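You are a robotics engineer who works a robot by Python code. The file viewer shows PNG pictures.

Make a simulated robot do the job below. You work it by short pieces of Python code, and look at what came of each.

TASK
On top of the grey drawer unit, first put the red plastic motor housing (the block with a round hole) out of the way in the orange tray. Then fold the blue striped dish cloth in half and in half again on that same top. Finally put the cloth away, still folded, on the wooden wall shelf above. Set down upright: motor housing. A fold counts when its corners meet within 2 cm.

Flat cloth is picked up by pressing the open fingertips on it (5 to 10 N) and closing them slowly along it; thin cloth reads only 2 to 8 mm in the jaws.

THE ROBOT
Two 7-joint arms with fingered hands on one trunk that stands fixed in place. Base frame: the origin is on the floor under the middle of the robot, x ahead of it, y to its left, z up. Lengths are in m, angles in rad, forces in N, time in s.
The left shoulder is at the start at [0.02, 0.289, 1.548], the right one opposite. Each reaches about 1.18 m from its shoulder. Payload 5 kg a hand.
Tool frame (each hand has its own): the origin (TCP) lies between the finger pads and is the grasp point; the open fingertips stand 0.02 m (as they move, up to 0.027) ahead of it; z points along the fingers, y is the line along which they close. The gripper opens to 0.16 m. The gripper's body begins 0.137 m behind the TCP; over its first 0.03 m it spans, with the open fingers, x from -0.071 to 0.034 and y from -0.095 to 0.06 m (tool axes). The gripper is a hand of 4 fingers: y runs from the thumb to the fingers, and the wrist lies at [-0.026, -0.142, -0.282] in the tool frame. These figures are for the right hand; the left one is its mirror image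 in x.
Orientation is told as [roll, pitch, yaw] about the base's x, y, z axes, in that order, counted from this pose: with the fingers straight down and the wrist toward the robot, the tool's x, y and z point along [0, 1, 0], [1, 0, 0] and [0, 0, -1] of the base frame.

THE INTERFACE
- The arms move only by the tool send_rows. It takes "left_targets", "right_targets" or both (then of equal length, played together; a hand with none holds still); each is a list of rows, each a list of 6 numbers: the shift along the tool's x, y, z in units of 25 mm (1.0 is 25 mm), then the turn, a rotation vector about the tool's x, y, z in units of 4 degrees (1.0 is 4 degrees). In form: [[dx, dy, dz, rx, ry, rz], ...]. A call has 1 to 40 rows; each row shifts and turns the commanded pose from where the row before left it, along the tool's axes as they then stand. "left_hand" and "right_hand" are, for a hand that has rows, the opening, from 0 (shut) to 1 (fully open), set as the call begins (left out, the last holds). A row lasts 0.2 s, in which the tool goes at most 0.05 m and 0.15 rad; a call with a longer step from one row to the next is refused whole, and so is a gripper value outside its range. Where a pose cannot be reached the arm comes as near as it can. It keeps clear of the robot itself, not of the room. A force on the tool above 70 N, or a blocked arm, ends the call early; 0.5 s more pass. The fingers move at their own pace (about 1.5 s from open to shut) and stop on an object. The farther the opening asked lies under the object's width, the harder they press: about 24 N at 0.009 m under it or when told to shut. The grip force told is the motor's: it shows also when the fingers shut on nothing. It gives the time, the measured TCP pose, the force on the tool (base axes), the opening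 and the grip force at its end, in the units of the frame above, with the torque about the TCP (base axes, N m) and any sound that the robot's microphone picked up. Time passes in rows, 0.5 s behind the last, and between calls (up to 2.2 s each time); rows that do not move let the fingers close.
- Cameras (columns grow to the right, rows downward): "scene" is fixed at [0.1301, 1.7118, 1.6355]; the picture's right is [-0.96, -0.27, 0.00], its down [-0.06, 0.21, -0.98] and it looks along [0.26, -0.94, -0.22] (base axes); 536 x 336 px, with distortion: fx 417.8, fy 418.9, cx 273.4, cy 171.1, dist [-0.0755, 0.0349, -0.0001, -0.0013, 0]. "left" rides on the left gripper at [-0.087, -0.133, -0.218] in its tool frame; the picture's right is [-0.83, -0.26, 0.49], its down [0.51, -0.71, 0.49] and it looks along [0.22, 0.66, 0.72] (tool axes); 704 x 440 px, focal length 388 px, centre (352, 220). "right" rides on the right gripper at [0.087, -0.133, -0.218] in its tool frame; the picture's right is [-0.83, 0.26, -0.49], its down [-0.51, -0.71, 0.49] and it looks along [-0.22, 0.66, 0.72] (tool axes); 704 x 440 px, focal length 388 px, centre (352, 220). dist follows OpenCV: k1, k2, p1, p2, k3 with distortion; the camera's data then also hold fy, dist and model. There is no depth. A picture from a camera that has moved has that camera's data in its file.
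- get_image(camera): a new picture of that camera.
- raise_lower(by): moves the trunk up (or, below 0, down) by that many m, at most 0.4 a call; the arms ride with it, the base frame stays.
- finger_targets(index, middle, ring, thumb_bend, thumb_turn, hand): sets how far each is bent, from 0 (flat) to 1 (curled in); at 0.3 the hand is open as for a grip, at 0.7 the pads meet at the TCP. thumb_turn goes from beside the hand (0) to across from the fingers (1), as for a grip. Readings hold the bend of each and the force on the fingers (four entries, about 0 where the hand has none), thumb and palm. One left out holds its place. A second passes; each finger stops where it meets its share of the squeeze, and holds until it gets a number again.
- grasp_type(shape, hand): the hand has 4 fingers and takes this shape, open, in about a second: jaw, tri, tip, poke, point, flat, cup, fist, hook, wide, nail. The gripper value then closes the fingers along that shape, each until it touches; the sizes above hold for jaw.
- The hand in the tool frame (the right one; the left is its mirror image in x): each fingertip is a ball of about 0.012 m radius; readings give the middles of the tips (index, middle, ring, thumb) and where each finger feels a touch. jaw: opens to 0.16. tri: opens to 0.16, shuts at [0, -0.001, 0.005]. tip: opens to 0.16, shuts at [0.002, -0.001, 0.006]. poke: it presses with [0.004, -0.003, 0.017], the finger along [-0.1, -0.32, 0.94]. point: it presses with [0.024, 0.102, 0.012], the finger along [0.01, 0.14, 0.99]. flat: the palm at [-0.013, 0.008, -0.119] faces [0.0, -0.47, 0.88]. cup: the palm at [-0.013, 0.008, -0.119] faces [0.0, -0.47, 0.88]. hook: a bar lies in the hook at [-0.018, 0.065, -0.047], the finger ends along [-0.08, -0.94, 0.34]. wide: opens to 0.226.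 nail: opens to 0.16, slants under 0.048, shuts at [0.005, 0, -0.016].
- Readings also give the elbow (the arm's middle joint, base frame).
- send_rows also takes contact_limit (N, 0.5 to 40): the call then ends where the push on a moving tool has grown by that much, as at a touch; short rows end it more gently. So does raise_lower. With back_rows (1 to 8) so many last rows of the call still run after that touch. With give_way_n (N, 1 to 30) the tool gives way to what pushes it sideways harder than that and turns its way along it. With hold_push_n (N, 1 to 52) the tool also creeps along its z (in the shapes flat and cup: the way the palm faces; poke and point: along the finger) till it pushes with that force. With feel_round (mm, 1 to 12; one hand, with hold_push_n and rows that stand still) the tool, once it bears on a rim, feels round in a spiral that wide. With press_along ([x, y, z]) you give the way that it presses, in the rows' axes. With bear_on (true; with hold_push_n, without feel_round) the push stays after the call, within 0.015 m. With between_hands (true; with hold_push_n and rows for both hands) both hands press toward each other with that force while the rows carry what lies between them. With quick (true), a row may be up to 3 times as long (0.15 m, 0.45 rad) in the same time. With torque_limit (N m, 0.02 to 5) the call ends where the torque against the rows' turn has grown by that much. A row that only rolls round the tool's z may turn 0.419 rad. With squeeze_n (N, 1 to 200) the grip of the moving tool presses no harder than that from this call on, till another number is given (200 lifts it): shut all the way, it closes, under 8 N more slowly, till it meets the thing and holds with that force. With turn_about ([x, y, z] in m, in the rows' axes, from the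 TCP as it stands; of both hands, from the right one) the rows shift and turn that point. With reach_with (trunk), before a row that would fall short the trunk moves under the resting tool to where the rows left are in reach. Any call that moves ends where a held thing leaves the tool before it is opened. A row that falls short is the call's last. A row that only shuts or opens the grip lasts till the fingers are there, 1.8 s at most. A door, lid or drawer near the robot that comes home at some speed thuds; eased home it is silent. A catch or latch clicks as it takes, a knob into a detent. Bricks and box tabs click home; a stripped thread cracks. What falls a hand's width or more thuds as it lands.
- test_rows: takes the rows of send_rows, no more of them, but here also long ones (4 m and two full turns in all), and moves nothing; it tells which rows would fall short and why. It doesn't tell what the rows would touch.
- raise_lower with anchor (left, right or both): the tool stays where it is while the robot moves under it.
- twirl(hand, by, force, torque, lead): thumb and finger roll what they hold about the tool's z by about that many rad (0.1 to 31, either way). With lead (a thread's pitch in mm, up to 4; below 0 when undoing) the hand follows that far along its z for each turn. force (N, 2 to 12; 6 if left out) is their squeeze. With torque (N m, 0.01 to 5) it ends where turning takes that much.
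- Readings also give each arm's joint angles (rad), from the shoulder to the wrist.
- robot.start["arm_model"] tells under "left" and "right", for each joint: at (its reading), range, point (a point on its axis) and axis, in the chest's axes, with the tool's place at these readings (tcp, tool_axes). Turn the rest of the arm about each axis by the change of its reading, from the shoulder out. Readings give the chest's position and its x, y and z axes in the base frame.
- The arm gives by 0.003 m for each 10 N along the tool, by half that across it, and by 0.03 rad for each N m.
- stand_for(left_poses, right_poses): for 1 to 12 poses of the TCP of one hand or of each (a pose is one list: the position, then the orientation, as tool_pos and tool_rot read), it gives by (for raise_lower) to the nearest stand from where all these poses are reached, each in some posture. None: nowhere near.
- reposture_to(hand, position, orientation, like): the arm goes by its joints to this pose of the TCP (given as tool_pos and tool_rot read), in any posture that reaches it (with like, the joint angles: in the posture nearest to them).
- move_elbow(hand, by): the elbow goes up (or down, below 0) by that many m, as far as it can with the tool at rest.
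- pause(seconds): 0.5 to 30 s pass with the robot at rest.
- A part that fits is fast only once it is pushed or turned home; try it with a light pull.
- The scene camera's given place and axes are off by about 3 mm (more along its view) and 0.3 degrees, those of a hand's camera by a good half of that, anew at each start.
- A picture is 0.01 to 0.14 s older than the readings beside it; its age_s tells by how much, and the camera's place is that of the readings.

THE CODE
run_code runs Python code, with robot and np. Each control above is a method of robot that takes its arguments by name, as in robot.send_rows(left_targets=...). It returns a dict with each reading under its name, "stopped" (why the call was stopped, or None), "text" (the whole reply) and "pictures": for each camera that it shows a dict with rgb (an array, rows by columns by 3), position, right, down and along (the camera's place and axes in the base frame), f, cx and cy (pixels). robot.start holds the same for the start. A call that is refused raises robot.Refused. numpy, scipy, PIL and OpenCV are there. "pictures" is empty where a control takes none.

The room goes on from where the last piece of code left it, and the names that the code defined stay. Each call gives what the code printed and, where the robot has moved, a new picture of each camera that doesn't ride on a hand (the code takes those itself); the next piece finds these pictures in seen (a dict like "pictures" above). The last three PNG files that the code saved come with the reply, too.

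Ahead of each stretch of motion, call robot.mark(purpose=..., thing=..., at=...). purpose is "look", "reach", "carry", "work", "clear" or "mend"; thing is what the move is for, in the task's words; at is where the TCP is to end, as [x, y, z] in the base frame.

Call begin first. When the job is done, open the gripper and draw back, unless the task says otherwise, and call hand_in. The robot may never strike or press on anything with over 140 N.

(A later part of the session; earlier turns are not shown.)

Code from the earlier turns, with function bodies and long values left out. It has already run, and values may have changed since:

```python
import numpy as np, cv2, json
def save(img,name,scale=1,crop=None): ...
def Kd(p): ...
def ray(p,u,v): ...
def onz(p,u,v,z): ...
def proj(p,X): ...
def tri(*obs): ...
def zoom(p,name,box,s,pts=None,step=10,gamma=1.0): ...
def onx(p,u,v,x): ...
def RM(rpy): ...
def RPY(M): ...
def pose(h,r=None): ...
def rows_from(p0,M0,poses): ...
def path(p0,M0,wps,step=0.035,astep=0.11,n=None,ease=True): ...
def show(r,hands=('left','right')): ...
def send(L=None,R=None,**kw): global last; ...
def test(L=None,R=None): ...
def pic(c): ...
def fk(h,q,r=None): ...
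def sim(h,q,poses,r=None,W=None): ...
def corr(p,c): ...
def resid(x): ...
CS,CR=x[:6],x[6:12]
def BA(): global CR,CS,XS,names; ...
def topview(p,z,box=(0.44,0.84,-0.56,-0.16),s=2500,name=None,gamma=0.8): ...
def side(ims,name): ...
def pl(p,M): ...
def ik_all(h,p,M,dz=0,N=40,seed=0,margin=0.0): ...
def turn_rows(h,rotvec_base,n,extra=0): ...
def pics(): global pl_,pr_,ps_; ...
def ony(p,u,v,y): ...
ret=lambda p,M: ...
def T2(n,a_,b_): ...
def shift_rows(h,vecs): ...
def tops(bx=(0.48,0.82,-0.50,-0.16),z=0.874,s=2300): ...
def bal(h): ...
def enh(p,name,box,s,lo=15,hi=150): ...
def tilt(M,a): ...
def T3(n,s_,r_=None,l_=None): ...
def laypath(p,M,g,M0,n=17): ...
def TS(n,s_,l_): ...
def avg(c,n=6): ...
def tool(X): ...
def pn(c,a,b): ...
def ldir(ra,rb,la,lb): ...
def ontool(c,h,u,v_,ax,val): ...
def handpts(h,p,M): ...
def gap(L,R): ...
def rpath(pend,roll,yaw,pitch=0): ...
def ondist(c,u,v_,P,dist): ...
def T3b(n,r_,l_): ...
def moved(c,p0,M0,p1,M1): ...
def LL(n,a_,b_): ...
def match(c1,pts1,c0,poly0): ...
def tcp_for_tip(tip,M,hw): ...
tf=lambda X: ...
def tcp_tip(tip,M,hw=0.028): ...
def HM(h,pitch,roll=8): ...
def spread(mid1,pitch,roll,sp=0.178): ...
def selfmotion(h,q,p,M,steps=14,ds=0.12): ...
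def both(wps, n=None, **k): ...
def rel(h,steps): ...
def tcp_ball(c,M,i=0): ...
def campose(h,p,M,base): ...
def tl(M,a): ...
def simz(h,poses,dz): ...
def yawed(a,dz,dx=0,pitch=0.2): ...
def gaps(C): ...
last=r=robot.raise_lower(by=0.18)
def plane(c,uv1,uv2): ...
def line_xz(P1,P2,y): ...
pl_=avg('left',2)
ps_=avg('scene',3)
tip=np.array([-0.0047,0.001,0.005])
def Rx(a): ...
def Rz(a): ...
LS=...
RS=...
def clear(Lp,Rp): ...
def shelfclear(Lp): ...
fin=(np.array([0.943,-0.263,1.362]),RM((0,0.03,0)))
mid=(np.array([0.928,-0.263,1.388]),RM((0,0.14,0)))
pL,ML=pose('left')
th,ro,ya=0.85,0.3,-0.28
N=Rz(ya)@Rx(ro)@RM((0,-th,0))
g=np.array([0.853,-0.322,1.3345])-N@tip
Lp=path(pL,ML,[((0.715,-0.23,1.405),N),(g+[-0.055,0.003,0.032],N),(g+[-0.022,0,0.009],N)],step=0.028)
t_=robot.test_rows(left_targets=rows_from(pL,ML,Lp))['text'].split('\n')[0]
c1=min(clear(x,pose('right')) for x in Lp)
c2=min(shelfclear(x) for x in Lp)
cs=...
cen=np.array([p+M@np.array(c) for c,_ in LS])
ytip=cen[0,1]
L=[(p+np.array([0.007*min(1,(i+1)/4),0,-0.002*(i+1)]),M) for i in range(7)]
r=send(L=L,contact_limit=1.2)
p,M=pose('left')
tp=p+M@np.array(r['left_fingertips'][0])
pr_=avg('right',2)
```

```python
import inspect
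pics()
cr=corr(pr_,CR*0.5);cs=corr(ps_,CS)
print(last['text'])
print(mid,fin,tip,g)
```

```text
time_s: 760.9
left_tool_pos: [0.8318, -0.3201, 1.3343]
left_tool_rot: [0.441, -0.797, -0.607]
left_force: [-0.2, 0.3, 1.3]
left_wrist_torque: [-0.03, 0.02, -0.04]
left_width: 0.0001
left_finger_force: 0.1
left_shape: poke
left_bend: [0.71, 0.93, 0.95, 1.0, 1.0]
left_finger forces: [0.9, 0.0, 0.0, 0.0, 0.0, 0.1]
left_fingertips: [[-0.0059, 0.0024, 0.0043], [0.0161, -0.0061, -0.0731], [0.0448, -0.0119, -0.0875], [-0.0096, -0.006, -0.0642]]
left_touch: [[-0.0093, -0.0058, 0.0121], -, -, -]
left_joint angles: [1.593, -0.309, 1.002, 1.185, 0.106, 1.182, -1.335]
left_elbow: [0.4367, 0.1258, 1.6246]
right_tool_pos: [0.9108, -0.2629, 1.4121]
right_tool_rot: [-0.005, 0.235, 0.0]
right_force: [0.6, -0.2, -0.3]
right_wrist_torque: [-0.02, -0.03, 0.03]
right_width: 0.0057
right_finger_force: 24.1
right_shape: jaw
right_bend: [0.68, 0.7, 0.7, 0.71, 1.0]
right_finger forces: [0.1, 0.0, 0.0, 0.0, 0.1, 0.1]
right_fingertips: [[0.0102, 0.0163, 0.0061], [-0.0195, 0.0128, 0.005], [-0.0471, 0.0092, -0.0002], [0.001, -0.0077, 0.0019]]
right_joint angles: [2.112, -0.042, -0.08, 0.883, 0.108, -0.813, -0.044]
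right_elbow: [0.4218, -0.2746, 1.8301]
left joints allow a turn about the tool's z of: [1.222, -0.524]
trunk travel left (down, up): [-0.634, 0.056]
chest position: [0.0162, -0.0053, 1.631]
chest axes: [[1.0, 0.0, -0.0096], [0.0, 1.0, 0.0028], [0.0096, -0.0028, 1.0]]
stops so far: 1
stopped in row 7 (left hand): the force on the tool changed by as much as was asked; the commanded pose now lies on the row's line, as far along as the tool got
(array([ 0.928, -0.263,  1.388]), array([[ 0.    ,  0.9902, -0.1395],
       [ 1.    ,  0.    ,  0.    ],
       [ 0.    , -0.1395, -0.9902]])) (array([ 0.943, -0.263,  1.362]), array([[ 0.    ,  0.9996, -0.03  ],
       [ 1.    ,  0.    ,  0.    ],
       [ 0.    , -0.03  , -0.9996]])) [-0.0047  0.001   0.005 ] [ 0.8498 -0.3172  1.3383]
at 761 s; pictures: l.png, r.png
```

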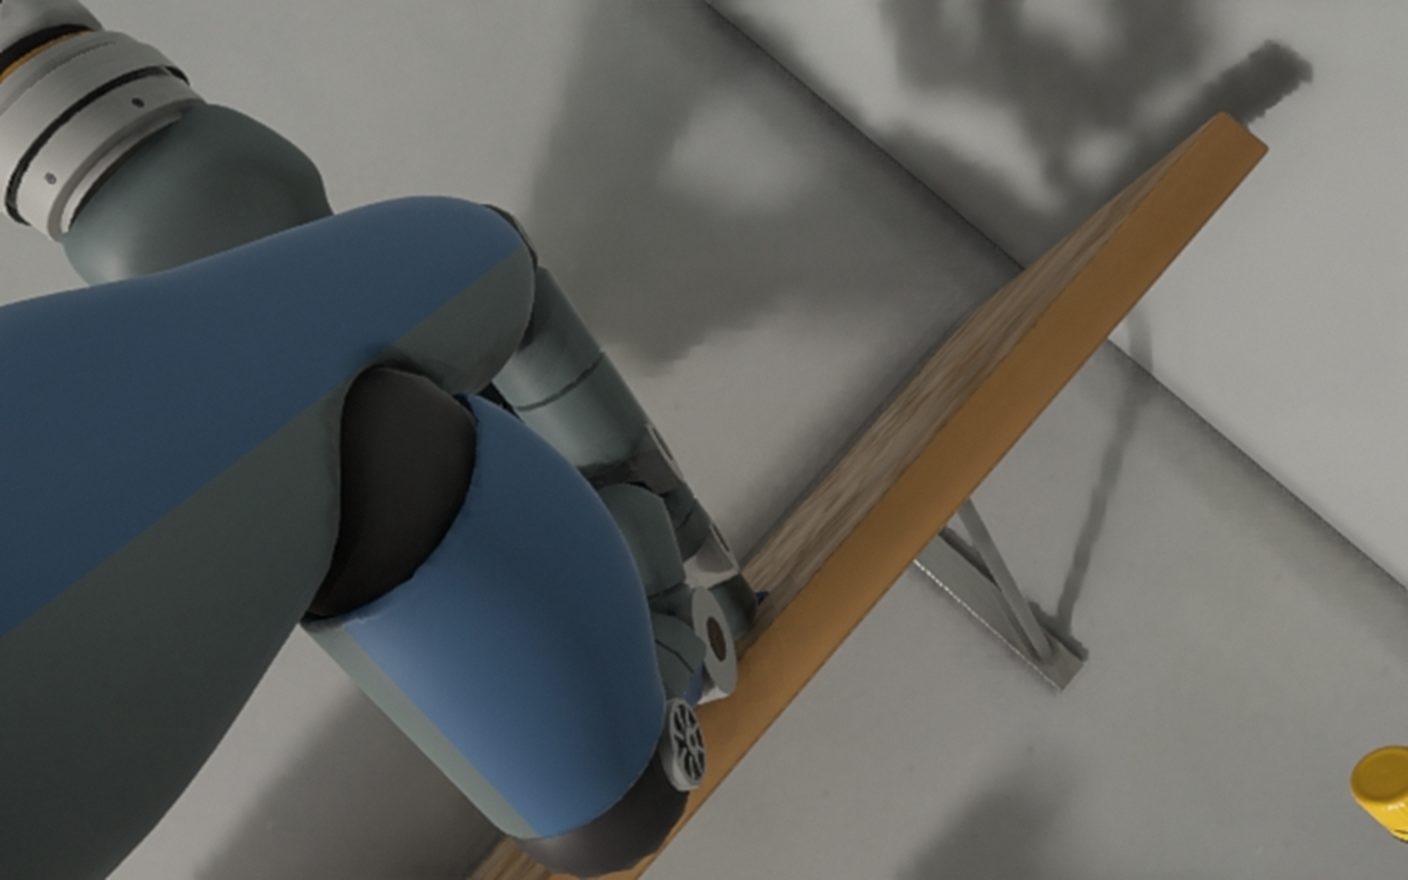

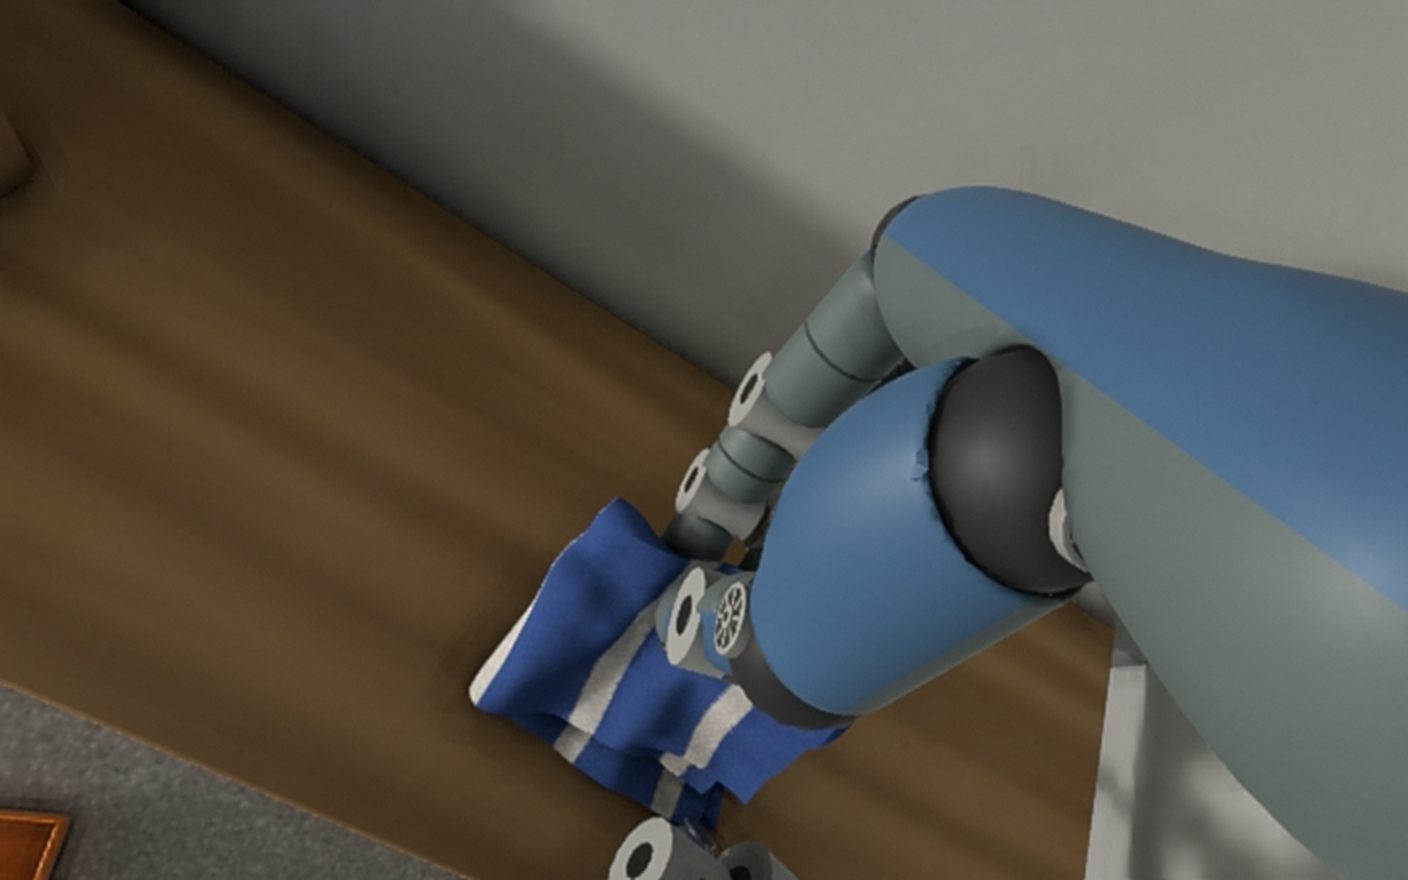

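```python
a=avg('right',6)
zoom(a,'z.png',(270,340,430,440),8,gamma=0.6)
s_=avg('scene',6)
u,v=proj(corr(s_,CS),np.array([0.86,-0.3,1.34]))
print(u,v)
zoom(s_,'z2.png',(int(u)-45,int(v)-35,int(u)+45,int(v)+25),14,gamma=0.7)
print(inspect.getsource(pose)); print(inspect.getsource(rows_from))
```

```text
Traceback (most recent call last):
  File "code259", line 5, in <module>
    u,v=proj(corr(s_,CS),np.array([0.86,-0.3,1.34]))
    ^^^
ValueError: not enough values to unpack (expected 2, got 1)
at 761 s; pictures: z.png
```

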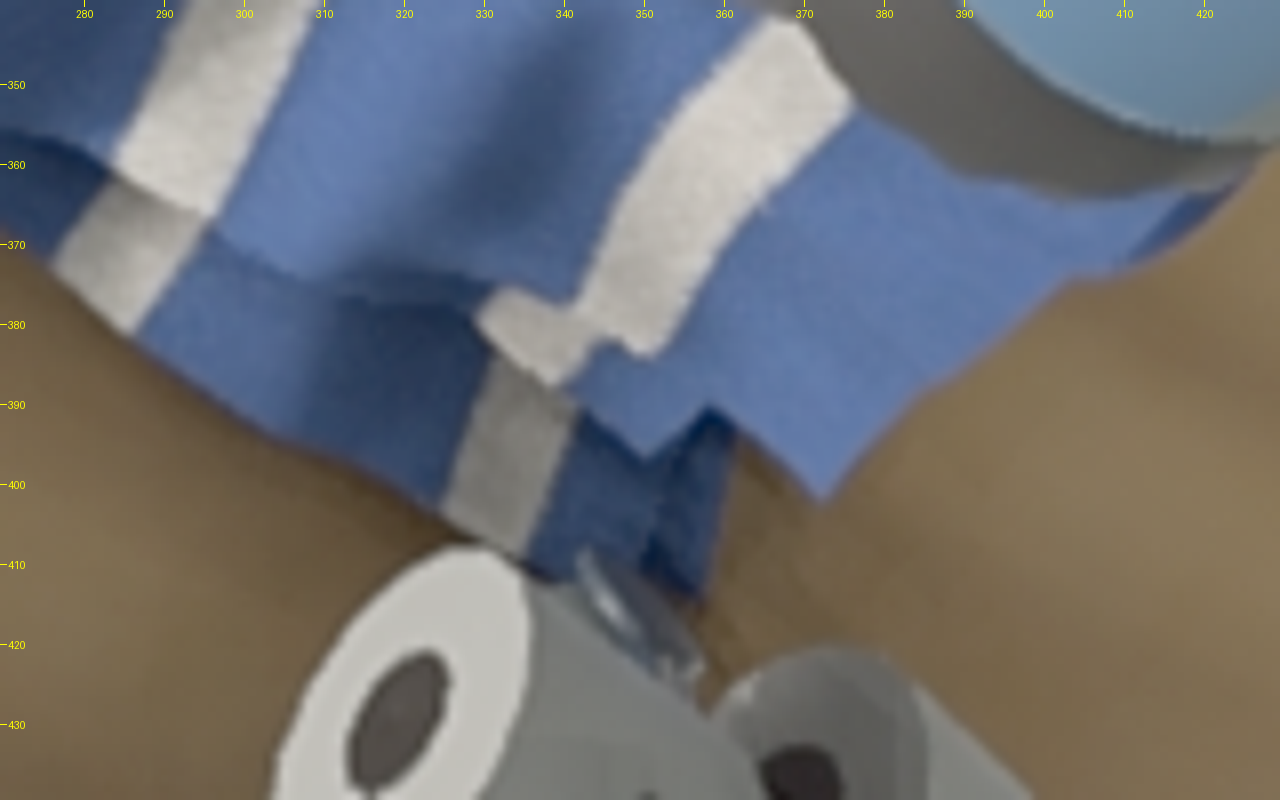

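```python
p,M=pose('left'); print(p,bal('left'))
goal=p+np.array([0.016,0,0.0006])
P=[(p+(goal-p)*np.array([s,s,min(1,3*s)]),M) for s in (0.1,0.25,0.42,0.6,0.78,0.92,1.0)]
print([clear(x,pose('right')) for x in P],[shelfclear(x) for x in P])
print(robot.test_rows(left_targets=rows_from(p,M,P))['text'])
```

```text
[ 0.8318 -0.3201  1.3343] (2.1, -0.8)
[0.035, 0.033, 0.031, 0.029, 0.027, 0.025, 0.024] [0.012, 0.011, 0.01, 0.009, 0.008, 0.008, 0.008]
every row is in reach
left fingertips at the last pose, as now bent (base frame): [[0.852, -0.324, 1.333], [0.792, -0.299, 1.383], [0.786, -0.27, 1.397], [0.792, -0.323, 1.37]]
at 761 s; pictures: scene
```

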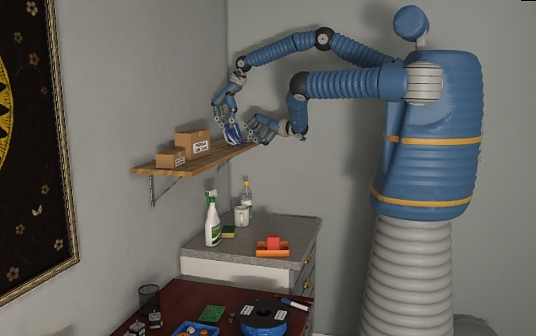

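```python
goal=p+np.array([0.016,0,0.0002])
P=[(p+(goal-p)*np.array([s,s,min(1,3*s)]),M) for s in (0.1,0.25,0.42,0.6,0.78,0.92,1.0)]
robot.mark(purpose='mend',thing='dish cloth',at=[float(x) for x in goal])
r=send(L=P)
print(r['left_fingertips'],r['left_touch'])
p,M=pose('left');print(p+M@np.array(r['left_fingertips'][0]))
pics();cr=corr(pr_,CR*0.5);cs=corr(ps_,CS)
a=avg('right',4)
zoom(a,'z.png',(270,340,430,440),8,gamma=0.6)
```

```text
t 763.6 stopped: None
left pos [0.8486, -0.3166, 1.3363] rot [0.441, -0.797, -0.607] F [0.4, 0.6, -0.8] T [0.0, 0.01, -0.02] w 0.0001 grip 0.1 ff [0.1, 0.0, 0.0, 0.1, 0.1, 0.0] elbow [0.4366, 0.1222, 1.6209]
  > left joints allow a turn about the tool's z of: [1.222, -0.349]
  > stops so far: 1
Traceback (most recent call last):
  File "code261", line 6, in <module>
    print(r['left_fingertips'],r['left_touch'])
                               ~^^^^^^^^^^^^^^
KeyError: 'left_touch'
at 764 s; pictures: scene
```

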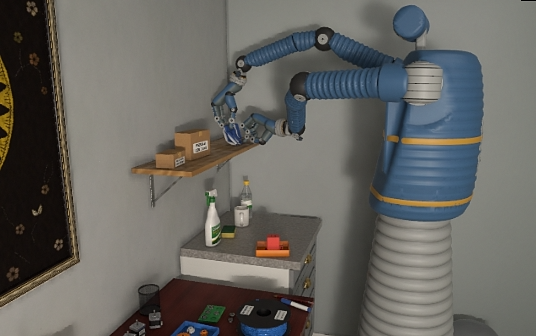

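```python
print(r['left_fingertips'],r['left_bend'],r['right_tool_pos'],r['right_tool_rot'],r['right_width'])
p,M=pose('left');print(p+M@np.array(r['left_fingertips'][0]))
pics();cr=corr(pr_,CR*0.5);cs=corr(ps_,CS)
a=avg('right',4)
zoom(a,'z.png',(270,340,430,440),8,gamma=0.6)
```

```text
[[-0.0047, 0.0017, 0.0049], [0.0161, -0.0061, -0.0731], [0.0448, -0.0119, -0.0875], [-0.0105, -0.0066, -0.065]] [0.71, 0.93, 0.95, 1.0, 1.0] [0.9109, -0.2632, 1.4121] [-0.005, 0.236, 0.0] 0.0057
[ 0.8521 -0.3217  1.333 ]
at 764 s; pictures: l.png, r.png, z.png
```

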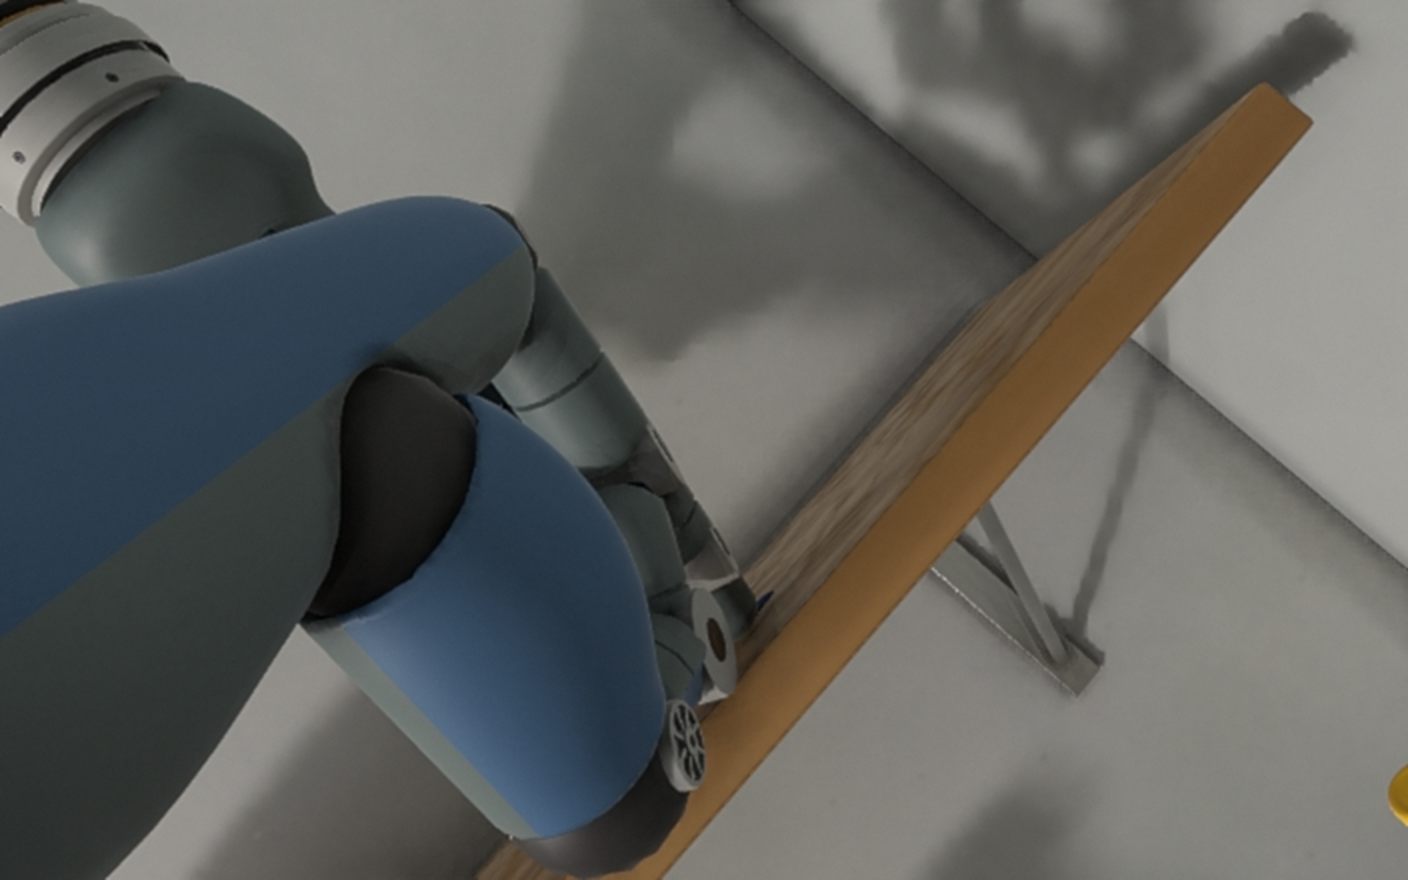

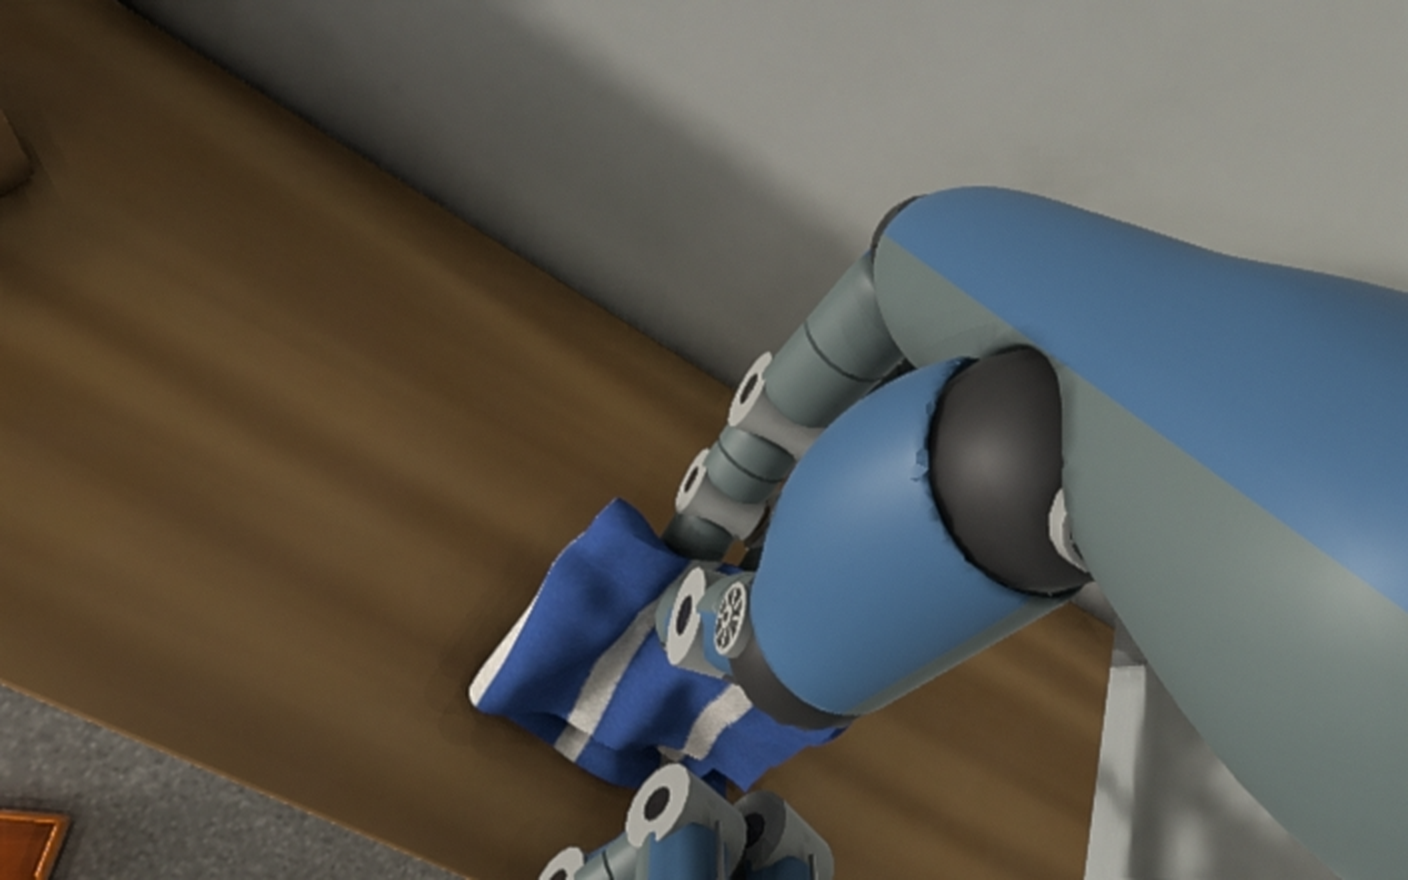

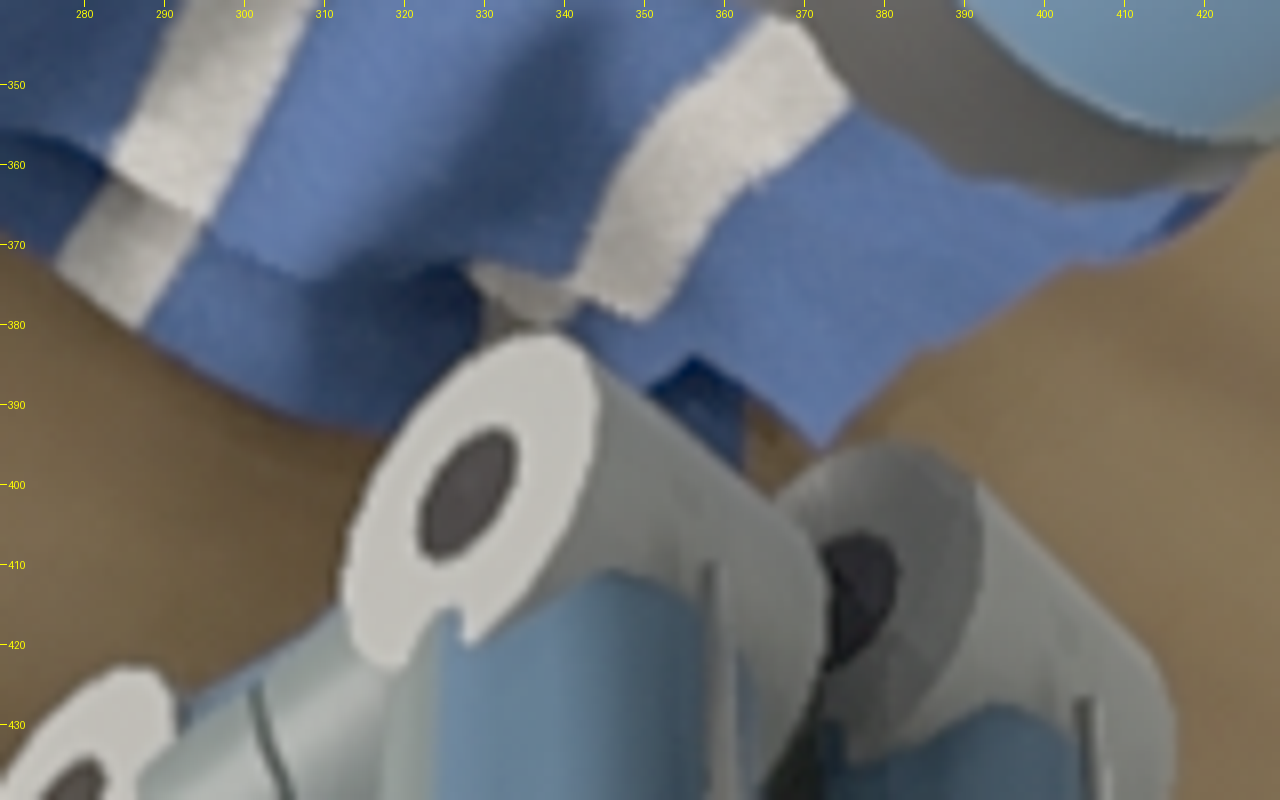

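```python
p,M=pose('right')
PR=path(p,M,[mid,fin],n=12)
print([clear(pose('left'),x) for x in PR])
for x in PR: print(np.round(x[0],4))
print(robot.test_rows(right_targets=rows_from(p,M,PR))['text'])
```

```text
[0.021, 0.023, 0.025, 0.025, 0.025, 0.023, 0.021, 0.019, 0.018, 0.017, 0.017, 0.017]
[ 0.9123 -0.2632  1.4103]
[ 0.9152 -0.2631  1.4064]
[ 0.9189 -0.2631  1.4013]
[ 0.9225 -0.263   1.3962]
[ 0.9259 -0.263   1.3912]
[ 0.9291 -0.263   1.3863]
[ 0.9321 -0.263   1.3814]
[ 0.935  -0.263   1.3766]
[ 0.9378 -0.263   1.3718]
[ 0.9403 -0.263   1.3671]
[ 0.9422 -0.263   1.3636]
[ 0.943 -0.263  1.362]
every row is in reach
right fingertips at the last pose, as now bent (base frame): [[0.959, -0.253, 1.355], [0.955, -0.283, 1.356], [0.953, -0.311, 1.36], [0.935, -0.262, 1.36]]
at 764 s; pictures: scene
```

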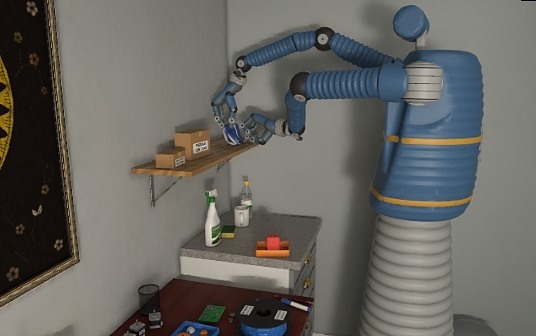

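```python
robot.mark(purpose='carry',thing='dish cloth',at=[0.943,-0.263,1.362])
p,M=pose('right')
PR=path(p,M,[(np.array([0.926,-0.263,1.389]),mid[1])],n=7)
r=send(R=PR)
pics();cr=corr(pr_,CR*0.5);cs=corr(ps_,CS)
a=avg('right',4)
zoom(a,'z.png',(230,300,450,440),6,gamma=0.6)
```

```text
t 765.8 stopped: None
right pos [0.9251, -0.2645, 1.3877] rot [0.003, 0.141, 0.0] F [-0.7, -0.6, -0.2] T [-0.02, -0.04, -0.02] w 0.0057 grip 24.1 ff [0.0, 0.0, 0.0, 0.0, 0.0, 0.1] elbow [0.415, -0.2733, 1.8414]
  > right joints allow a turn about the tool's z of: [1.047, -0.698]
  > stops so far: 1
at 766 s; pictures: scene, l.png, r.png, z.png
```

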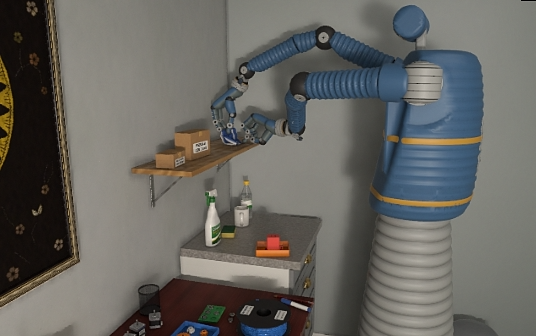

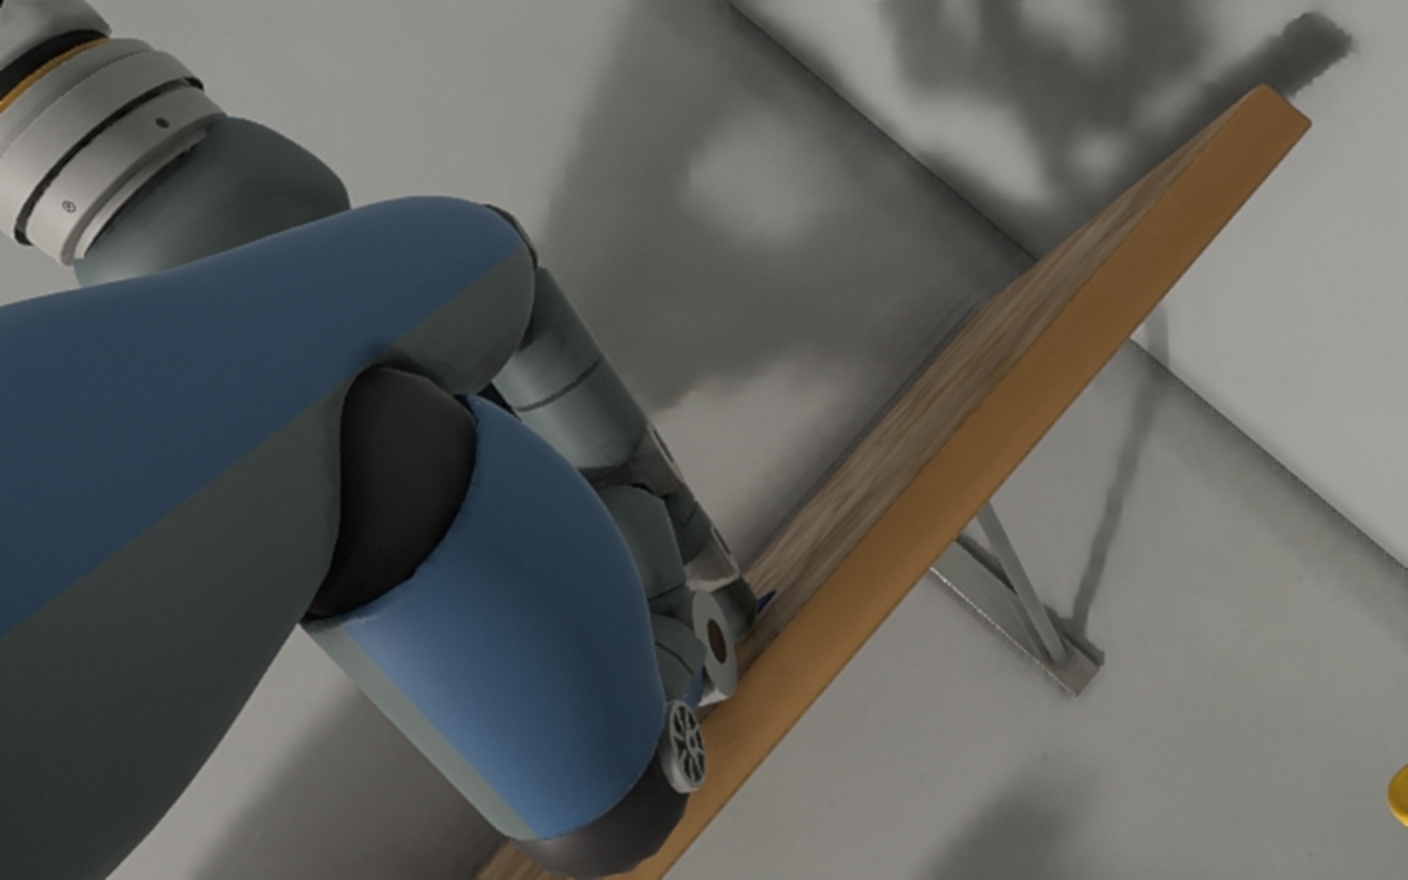

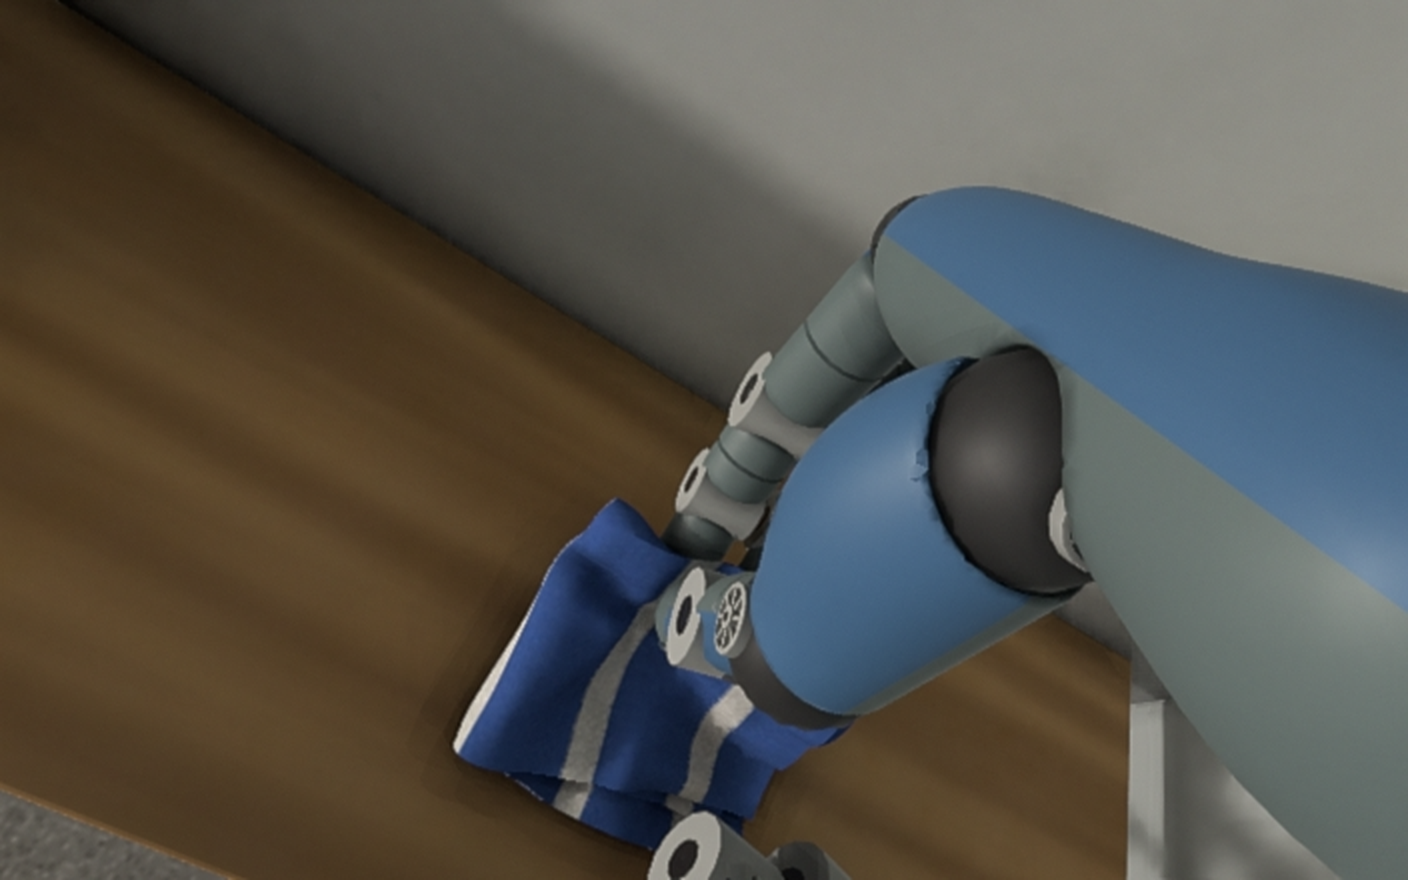

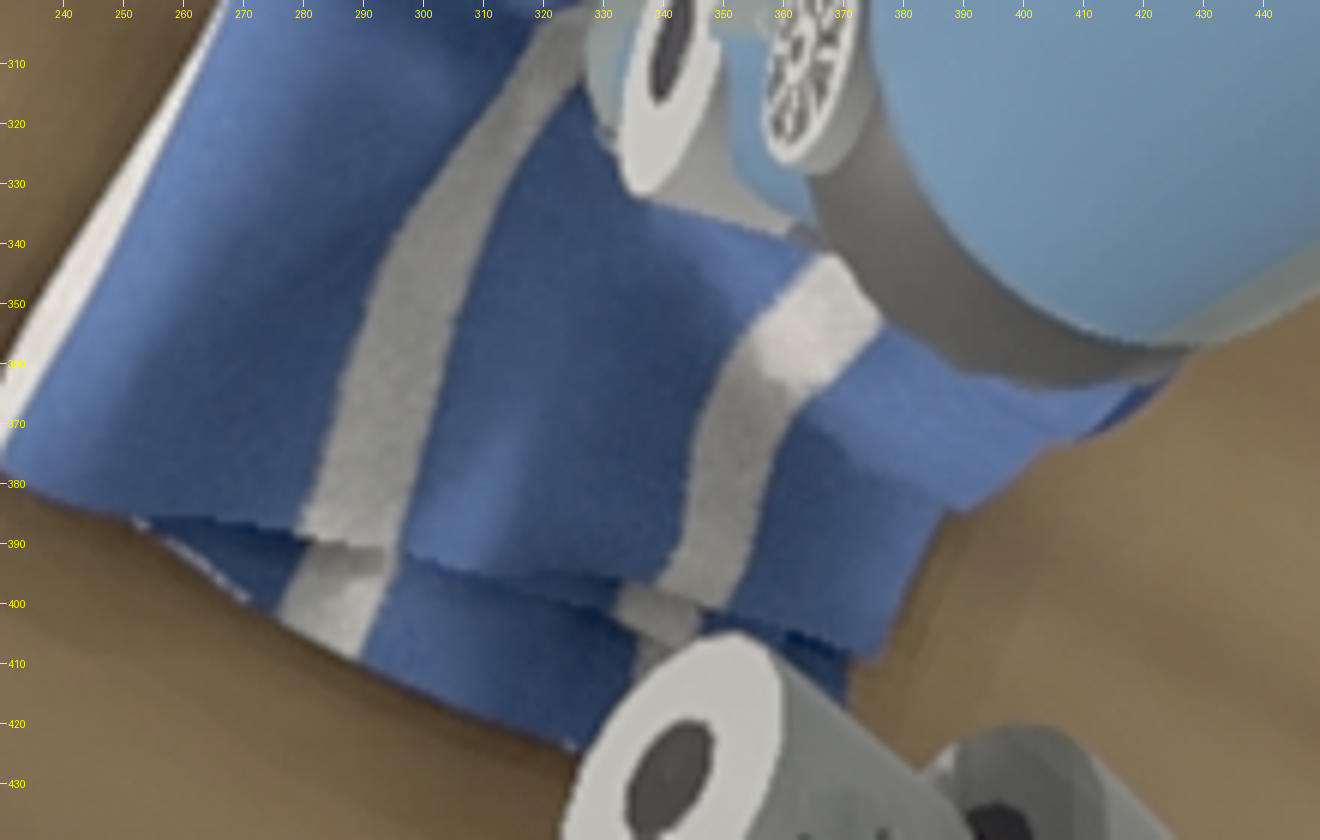

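```python
s_=avg('scene',8);cs=corr(s_,CS)
u,v=proj(cs,np.array([0.89,-0.3,1.35]))[0]
print(u,v)
zoom(s_,'z2.png',(int(u)-35,int(v)-25,int(u)+35,int(v)+20),18,gamma=0.7)
for nm,uv in (('C1',(376,409)),('kink',(388,384)),('C4edge',(371,417)),('st2 top',(345,400)),('st2 2nd',(340,405)),('st1 top',(288,390)),('st1 low',(282,406)),('FL',(229,377)),('lowedge',(325,425))):
    print(nm,[np.round(onz(cr,*uv,z),4) for z in (1.323,1.33,1.34,1.355)])
l_=avg('left',4)
zoom(l_,'z3.png',(330,260,420,360),9,gamma=0.6)
print(onz(pl_,387,296,1.322))
```

```text
235.26346325351915 137.1094623508093
C1 [array([ 0.8813, -0.338 ,  1.323 ]), array([ 0.8799, -0.3343,  1.33  ]), array([ 0.8779, -0.329 ,  1.34  ]), array([ 0.875 , -0.3211,  1.355 ])]
kink [array([ 0.9031, -0.3426,  1.323 ]), array([ 0.9012, -0.3388,  1.33  ]), array([ 0.8984, -0.3333,  1.34  ]), array([ 0.8944, -0.3251,  1.355 ])]
C4edge [array([ 0.8744, -0.3357,  1.323 ]), array([ 0.8731, -0.332 ,  1.33  ]), array([ 0.8714, -0.3268,  1.34  ]), array([ 0.8687, -0.319 ,  1.355 ])]
st2 top [array([ 0.8774, -0.3102,  1.323 ]), array([ 0.8761, -0.3071,  1.33  ]), array([ 0.8743, -0.3027,  1.34  ]), array([ 0.8715, -0.2962,  1.355 ])]
st2 2nd [array([ 0.8726, -0.3075,  1.323 ]), array([ 0.8714, -0.3045,  1.33  ]), array([ 0.8697, -0.3002,  1.34  ]), array([ 0.8672, -0.2938,  1.355 ])]
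st1 top [array([ 0.8667, -0.2645,  1.323 ]), array([ 0.8656, -0.2625,  1.33  ]), array([ 0.8641, -0.2596,  1.34  ]), array([ 0.8619, -0.2554,  1.355 ])]
st1 low [array([ 0.8554, -0.2648,  1.323 ]), array([ 0.8547, -0.2628,  1.33  ]), array([ 0.8535, -0.26  ,  1.34  ]), array([ 0.8518, -0.2557,  1.355 ])]
FL [array([ 0.8582, -0.2211,  1.323 ]), array([ 0.8574, -0.2201,  1.33  ]), array([ 0.8562, -0.2187,  1.34  ]), array([ 0.8543, -0.2166,  1.355 ])]
lowedge [array([ 0.8558, -0.301 ,  1.323 ]), array([ 0.855 , -0.2982,  1.33  ]), array([ 0.8539, -0.2941,  1.34  ]), array([ 0.8521, -0.288 ,  1.355 ])]
[ 0.8475 -0.3387  1.322 ]
at 766 s; pictures: z2.png, z3.png
```

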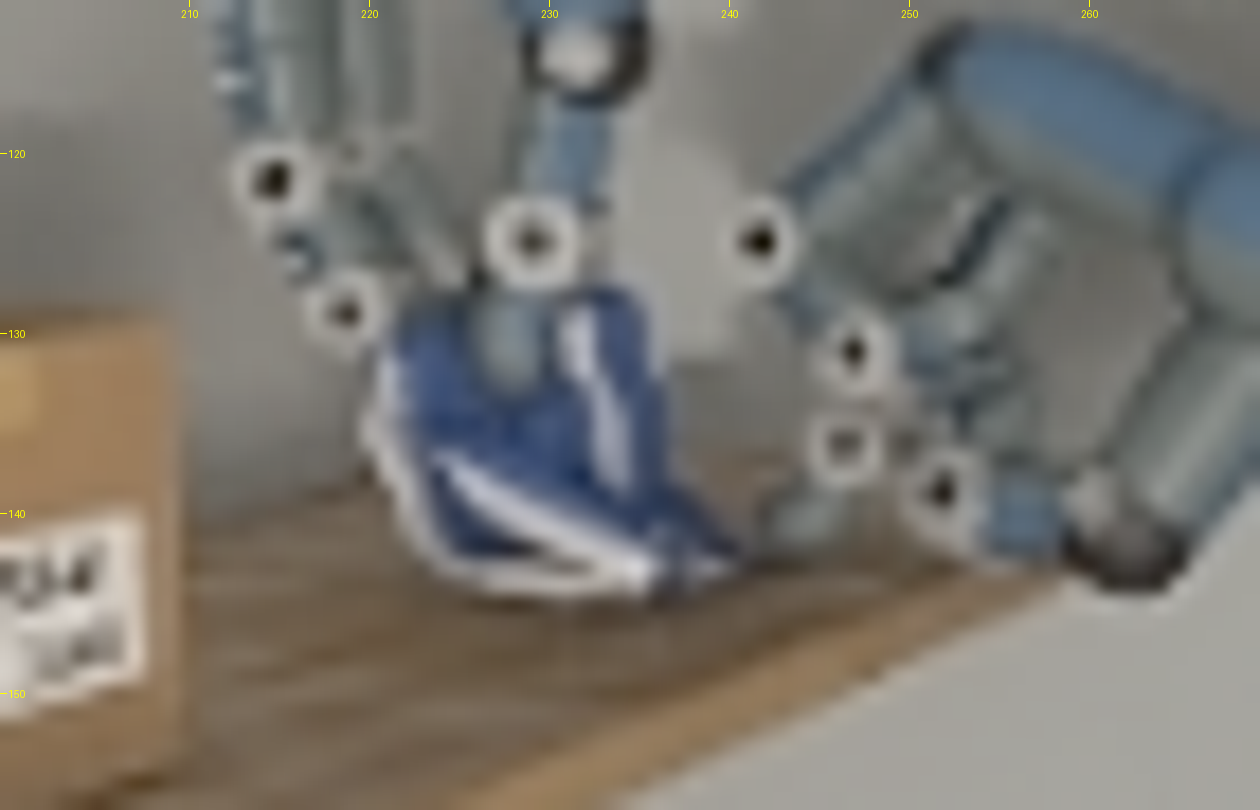

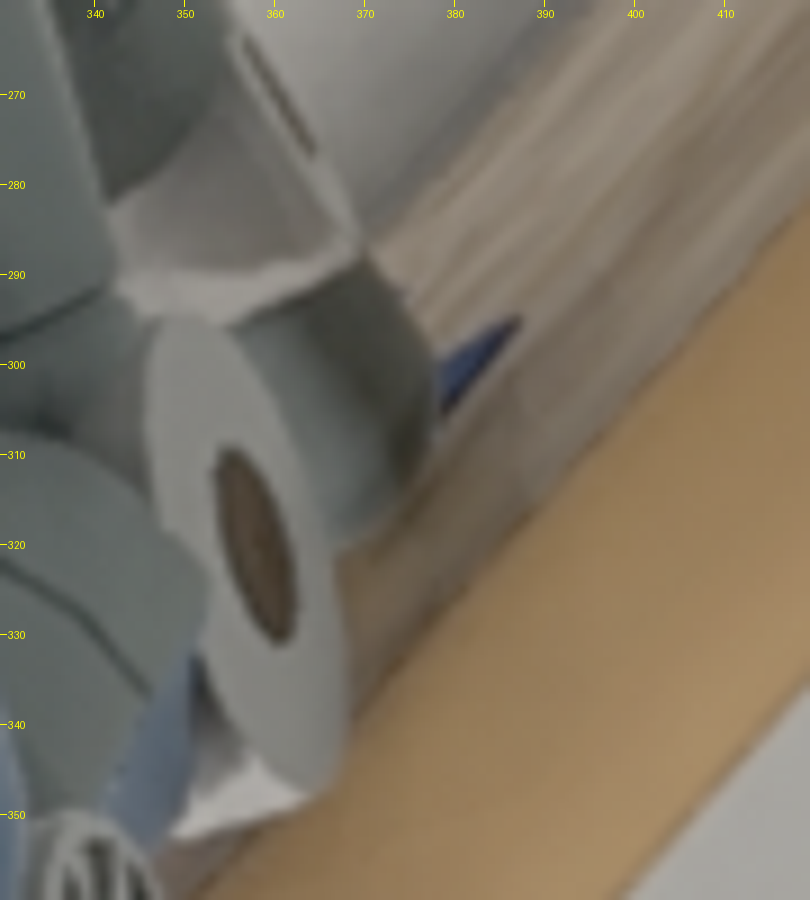

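```python
p,M=pose('right')
for x in (0.935,0.938,0.943):
    for pt in (0.03,-0.03,-0.08):
        print(x,pt,clear(pose('left'),(np.array([x,-0.264,1.362]),RM([0,pt,0]))))
print(RS,LS)
PR=path(p,M,[(np.array([0.937,-0.265,1.363]),RM([0,0.0,0]))],n=8)
print([clear(pose('left'),x) for x in PR])
print(robot.test_rows(right_targets=rows_from(p,M,PR))['text'])
```

```text
0.935 0.03 0.01
0.935 -0.03 0.007
0.935 -0.08 0.005
0.938 0.03 0.013
0.938 -0.03 0.009
0.938 -0.08 0.007
0.943 0.03 0.016
0.943 -0.03 0.013
0.943 -0.08 0.011
[((0.001, -0.008, 0.002), 0.013), ((0.001, -0.027, -0.022), 0.017), ((0.001, -0.042, -0.045), 0.015), ((0.001, -0.055, -0.068), 0.02), ((0.0, -0.065, -0.1), 0.022), ((0, -0.07, -0.135), 0.025), ((-0.02, -0.02, -0.16), 0.05), ((0.087, -0.133, -0.218), 0.025), ((-0.048, 0.01, 0), 0.012)] [((-0.0047, 0.001, 0.005), 0.012), ((-0.006, 0.012, -0.02), 0.014), ((-0.008, 0.04, -0.05), 0.014), ((0.019, 0.057, -0.05), 0.014), ((0.048, 0.057, -0.055), 0.014), ((-0.01, 0.055, -0.1), 0.016), ((0.019, 0.055, -0.1), 0.016), ((0.048, 0.055, -0.1), 0.016), ((0.018, 0.015, -0.045), 0.013), ((0.046, 0.012, -0.055), 0.013), ((-0.005, -0.021, -0.043), 0.016), ((-0.005, -0.037, -0.06), 0.015), ((-0.005, -0.052, -0.075), 0.02), ((0, -0.07, -0.13), 0.025), ((0.02, 0.0, -0.15), 0.05), ((0.02, -0.07, -0.21), 0.05), ((-0.087, -0.133, -0.218), 0.025)]
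[0.021, 0.019, 0.016, 0.014, 0.012, 0.01, 0.01, 0.01]
every row is in reach
right fingertips at the last pose, as now bent (base frame): [[0.954, -0.254, 1.358], [0.95, -0.284, 1.359], [0.948, -0.312, 1.364], [0.93, -0.263, 1.362]]
at 766 s; pictures: scene
```

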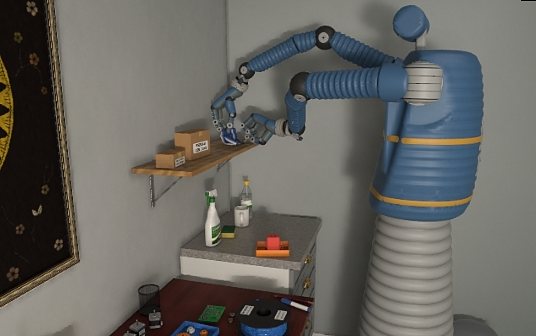

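```python
p,M=pose('right')
PR=path(p,M,[(np.array([0.937,-0.265,1.364]),RM([0,0.07,0]))],n=8)
print([clear(pose('left'),x) for x in PR])
t_=robot.test_rows(right_targets=rows_from(p,M,PR))['text'];print(t_)
if t_.startswith('every row'):
    robot.mark(purpose='carry',thing='dish cloth',at=[0.937,-0.265,1.364])
    r=send(R=PR)
    print(r['left_force'],r['left_finger forces'])
    pics();cr=corr(pr_,CR*0.5)
    s_=avg('scene',8);cs=corr(s_,CS)
    zoom(s_,'z2.png',(200,112,270,157),18,gamma=0.7)
    a=avg('right',4)
    zoom(a,'z.png',(210,300,450,440),6,gamma=0.6)
```

```text
[0.021, 0.019, 0.018, 0.016, 0.015, 0.014, 0.014, 0.014]
every row is in reach
right fingertips at the last pose, as now bent (base frame): [[0.954, -0.254, 1.358], [0.95, -0.284, 1.359], [0.948, -0.312, 1.364], [0.93, -0.263, 1.363]]
t 767.9 stopped: None
right pos [0.9396, -0.2644, 1.3653] rot [0.002, 0.071, 0.0] F [0.2, -0.3, 0.1] T [0.01, -0.02, 0.01] w 0.0057 grip 23.9 ff [0.1, 0.0, 0.0, 0.1, 0.0, 0.1] elbow [0.4198, -0.2757, 1.8348]
  > right joints allow a turn about the tool's z of: [1.047, -0.698]
  > stops so far: 1
[-0.3, 0.6, 0.6] [0.0, 0.0, 0.0, 0.0, 0.1, 0.0]
at 768 s; pictures: scene, r.png, z2.png, z.png
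```

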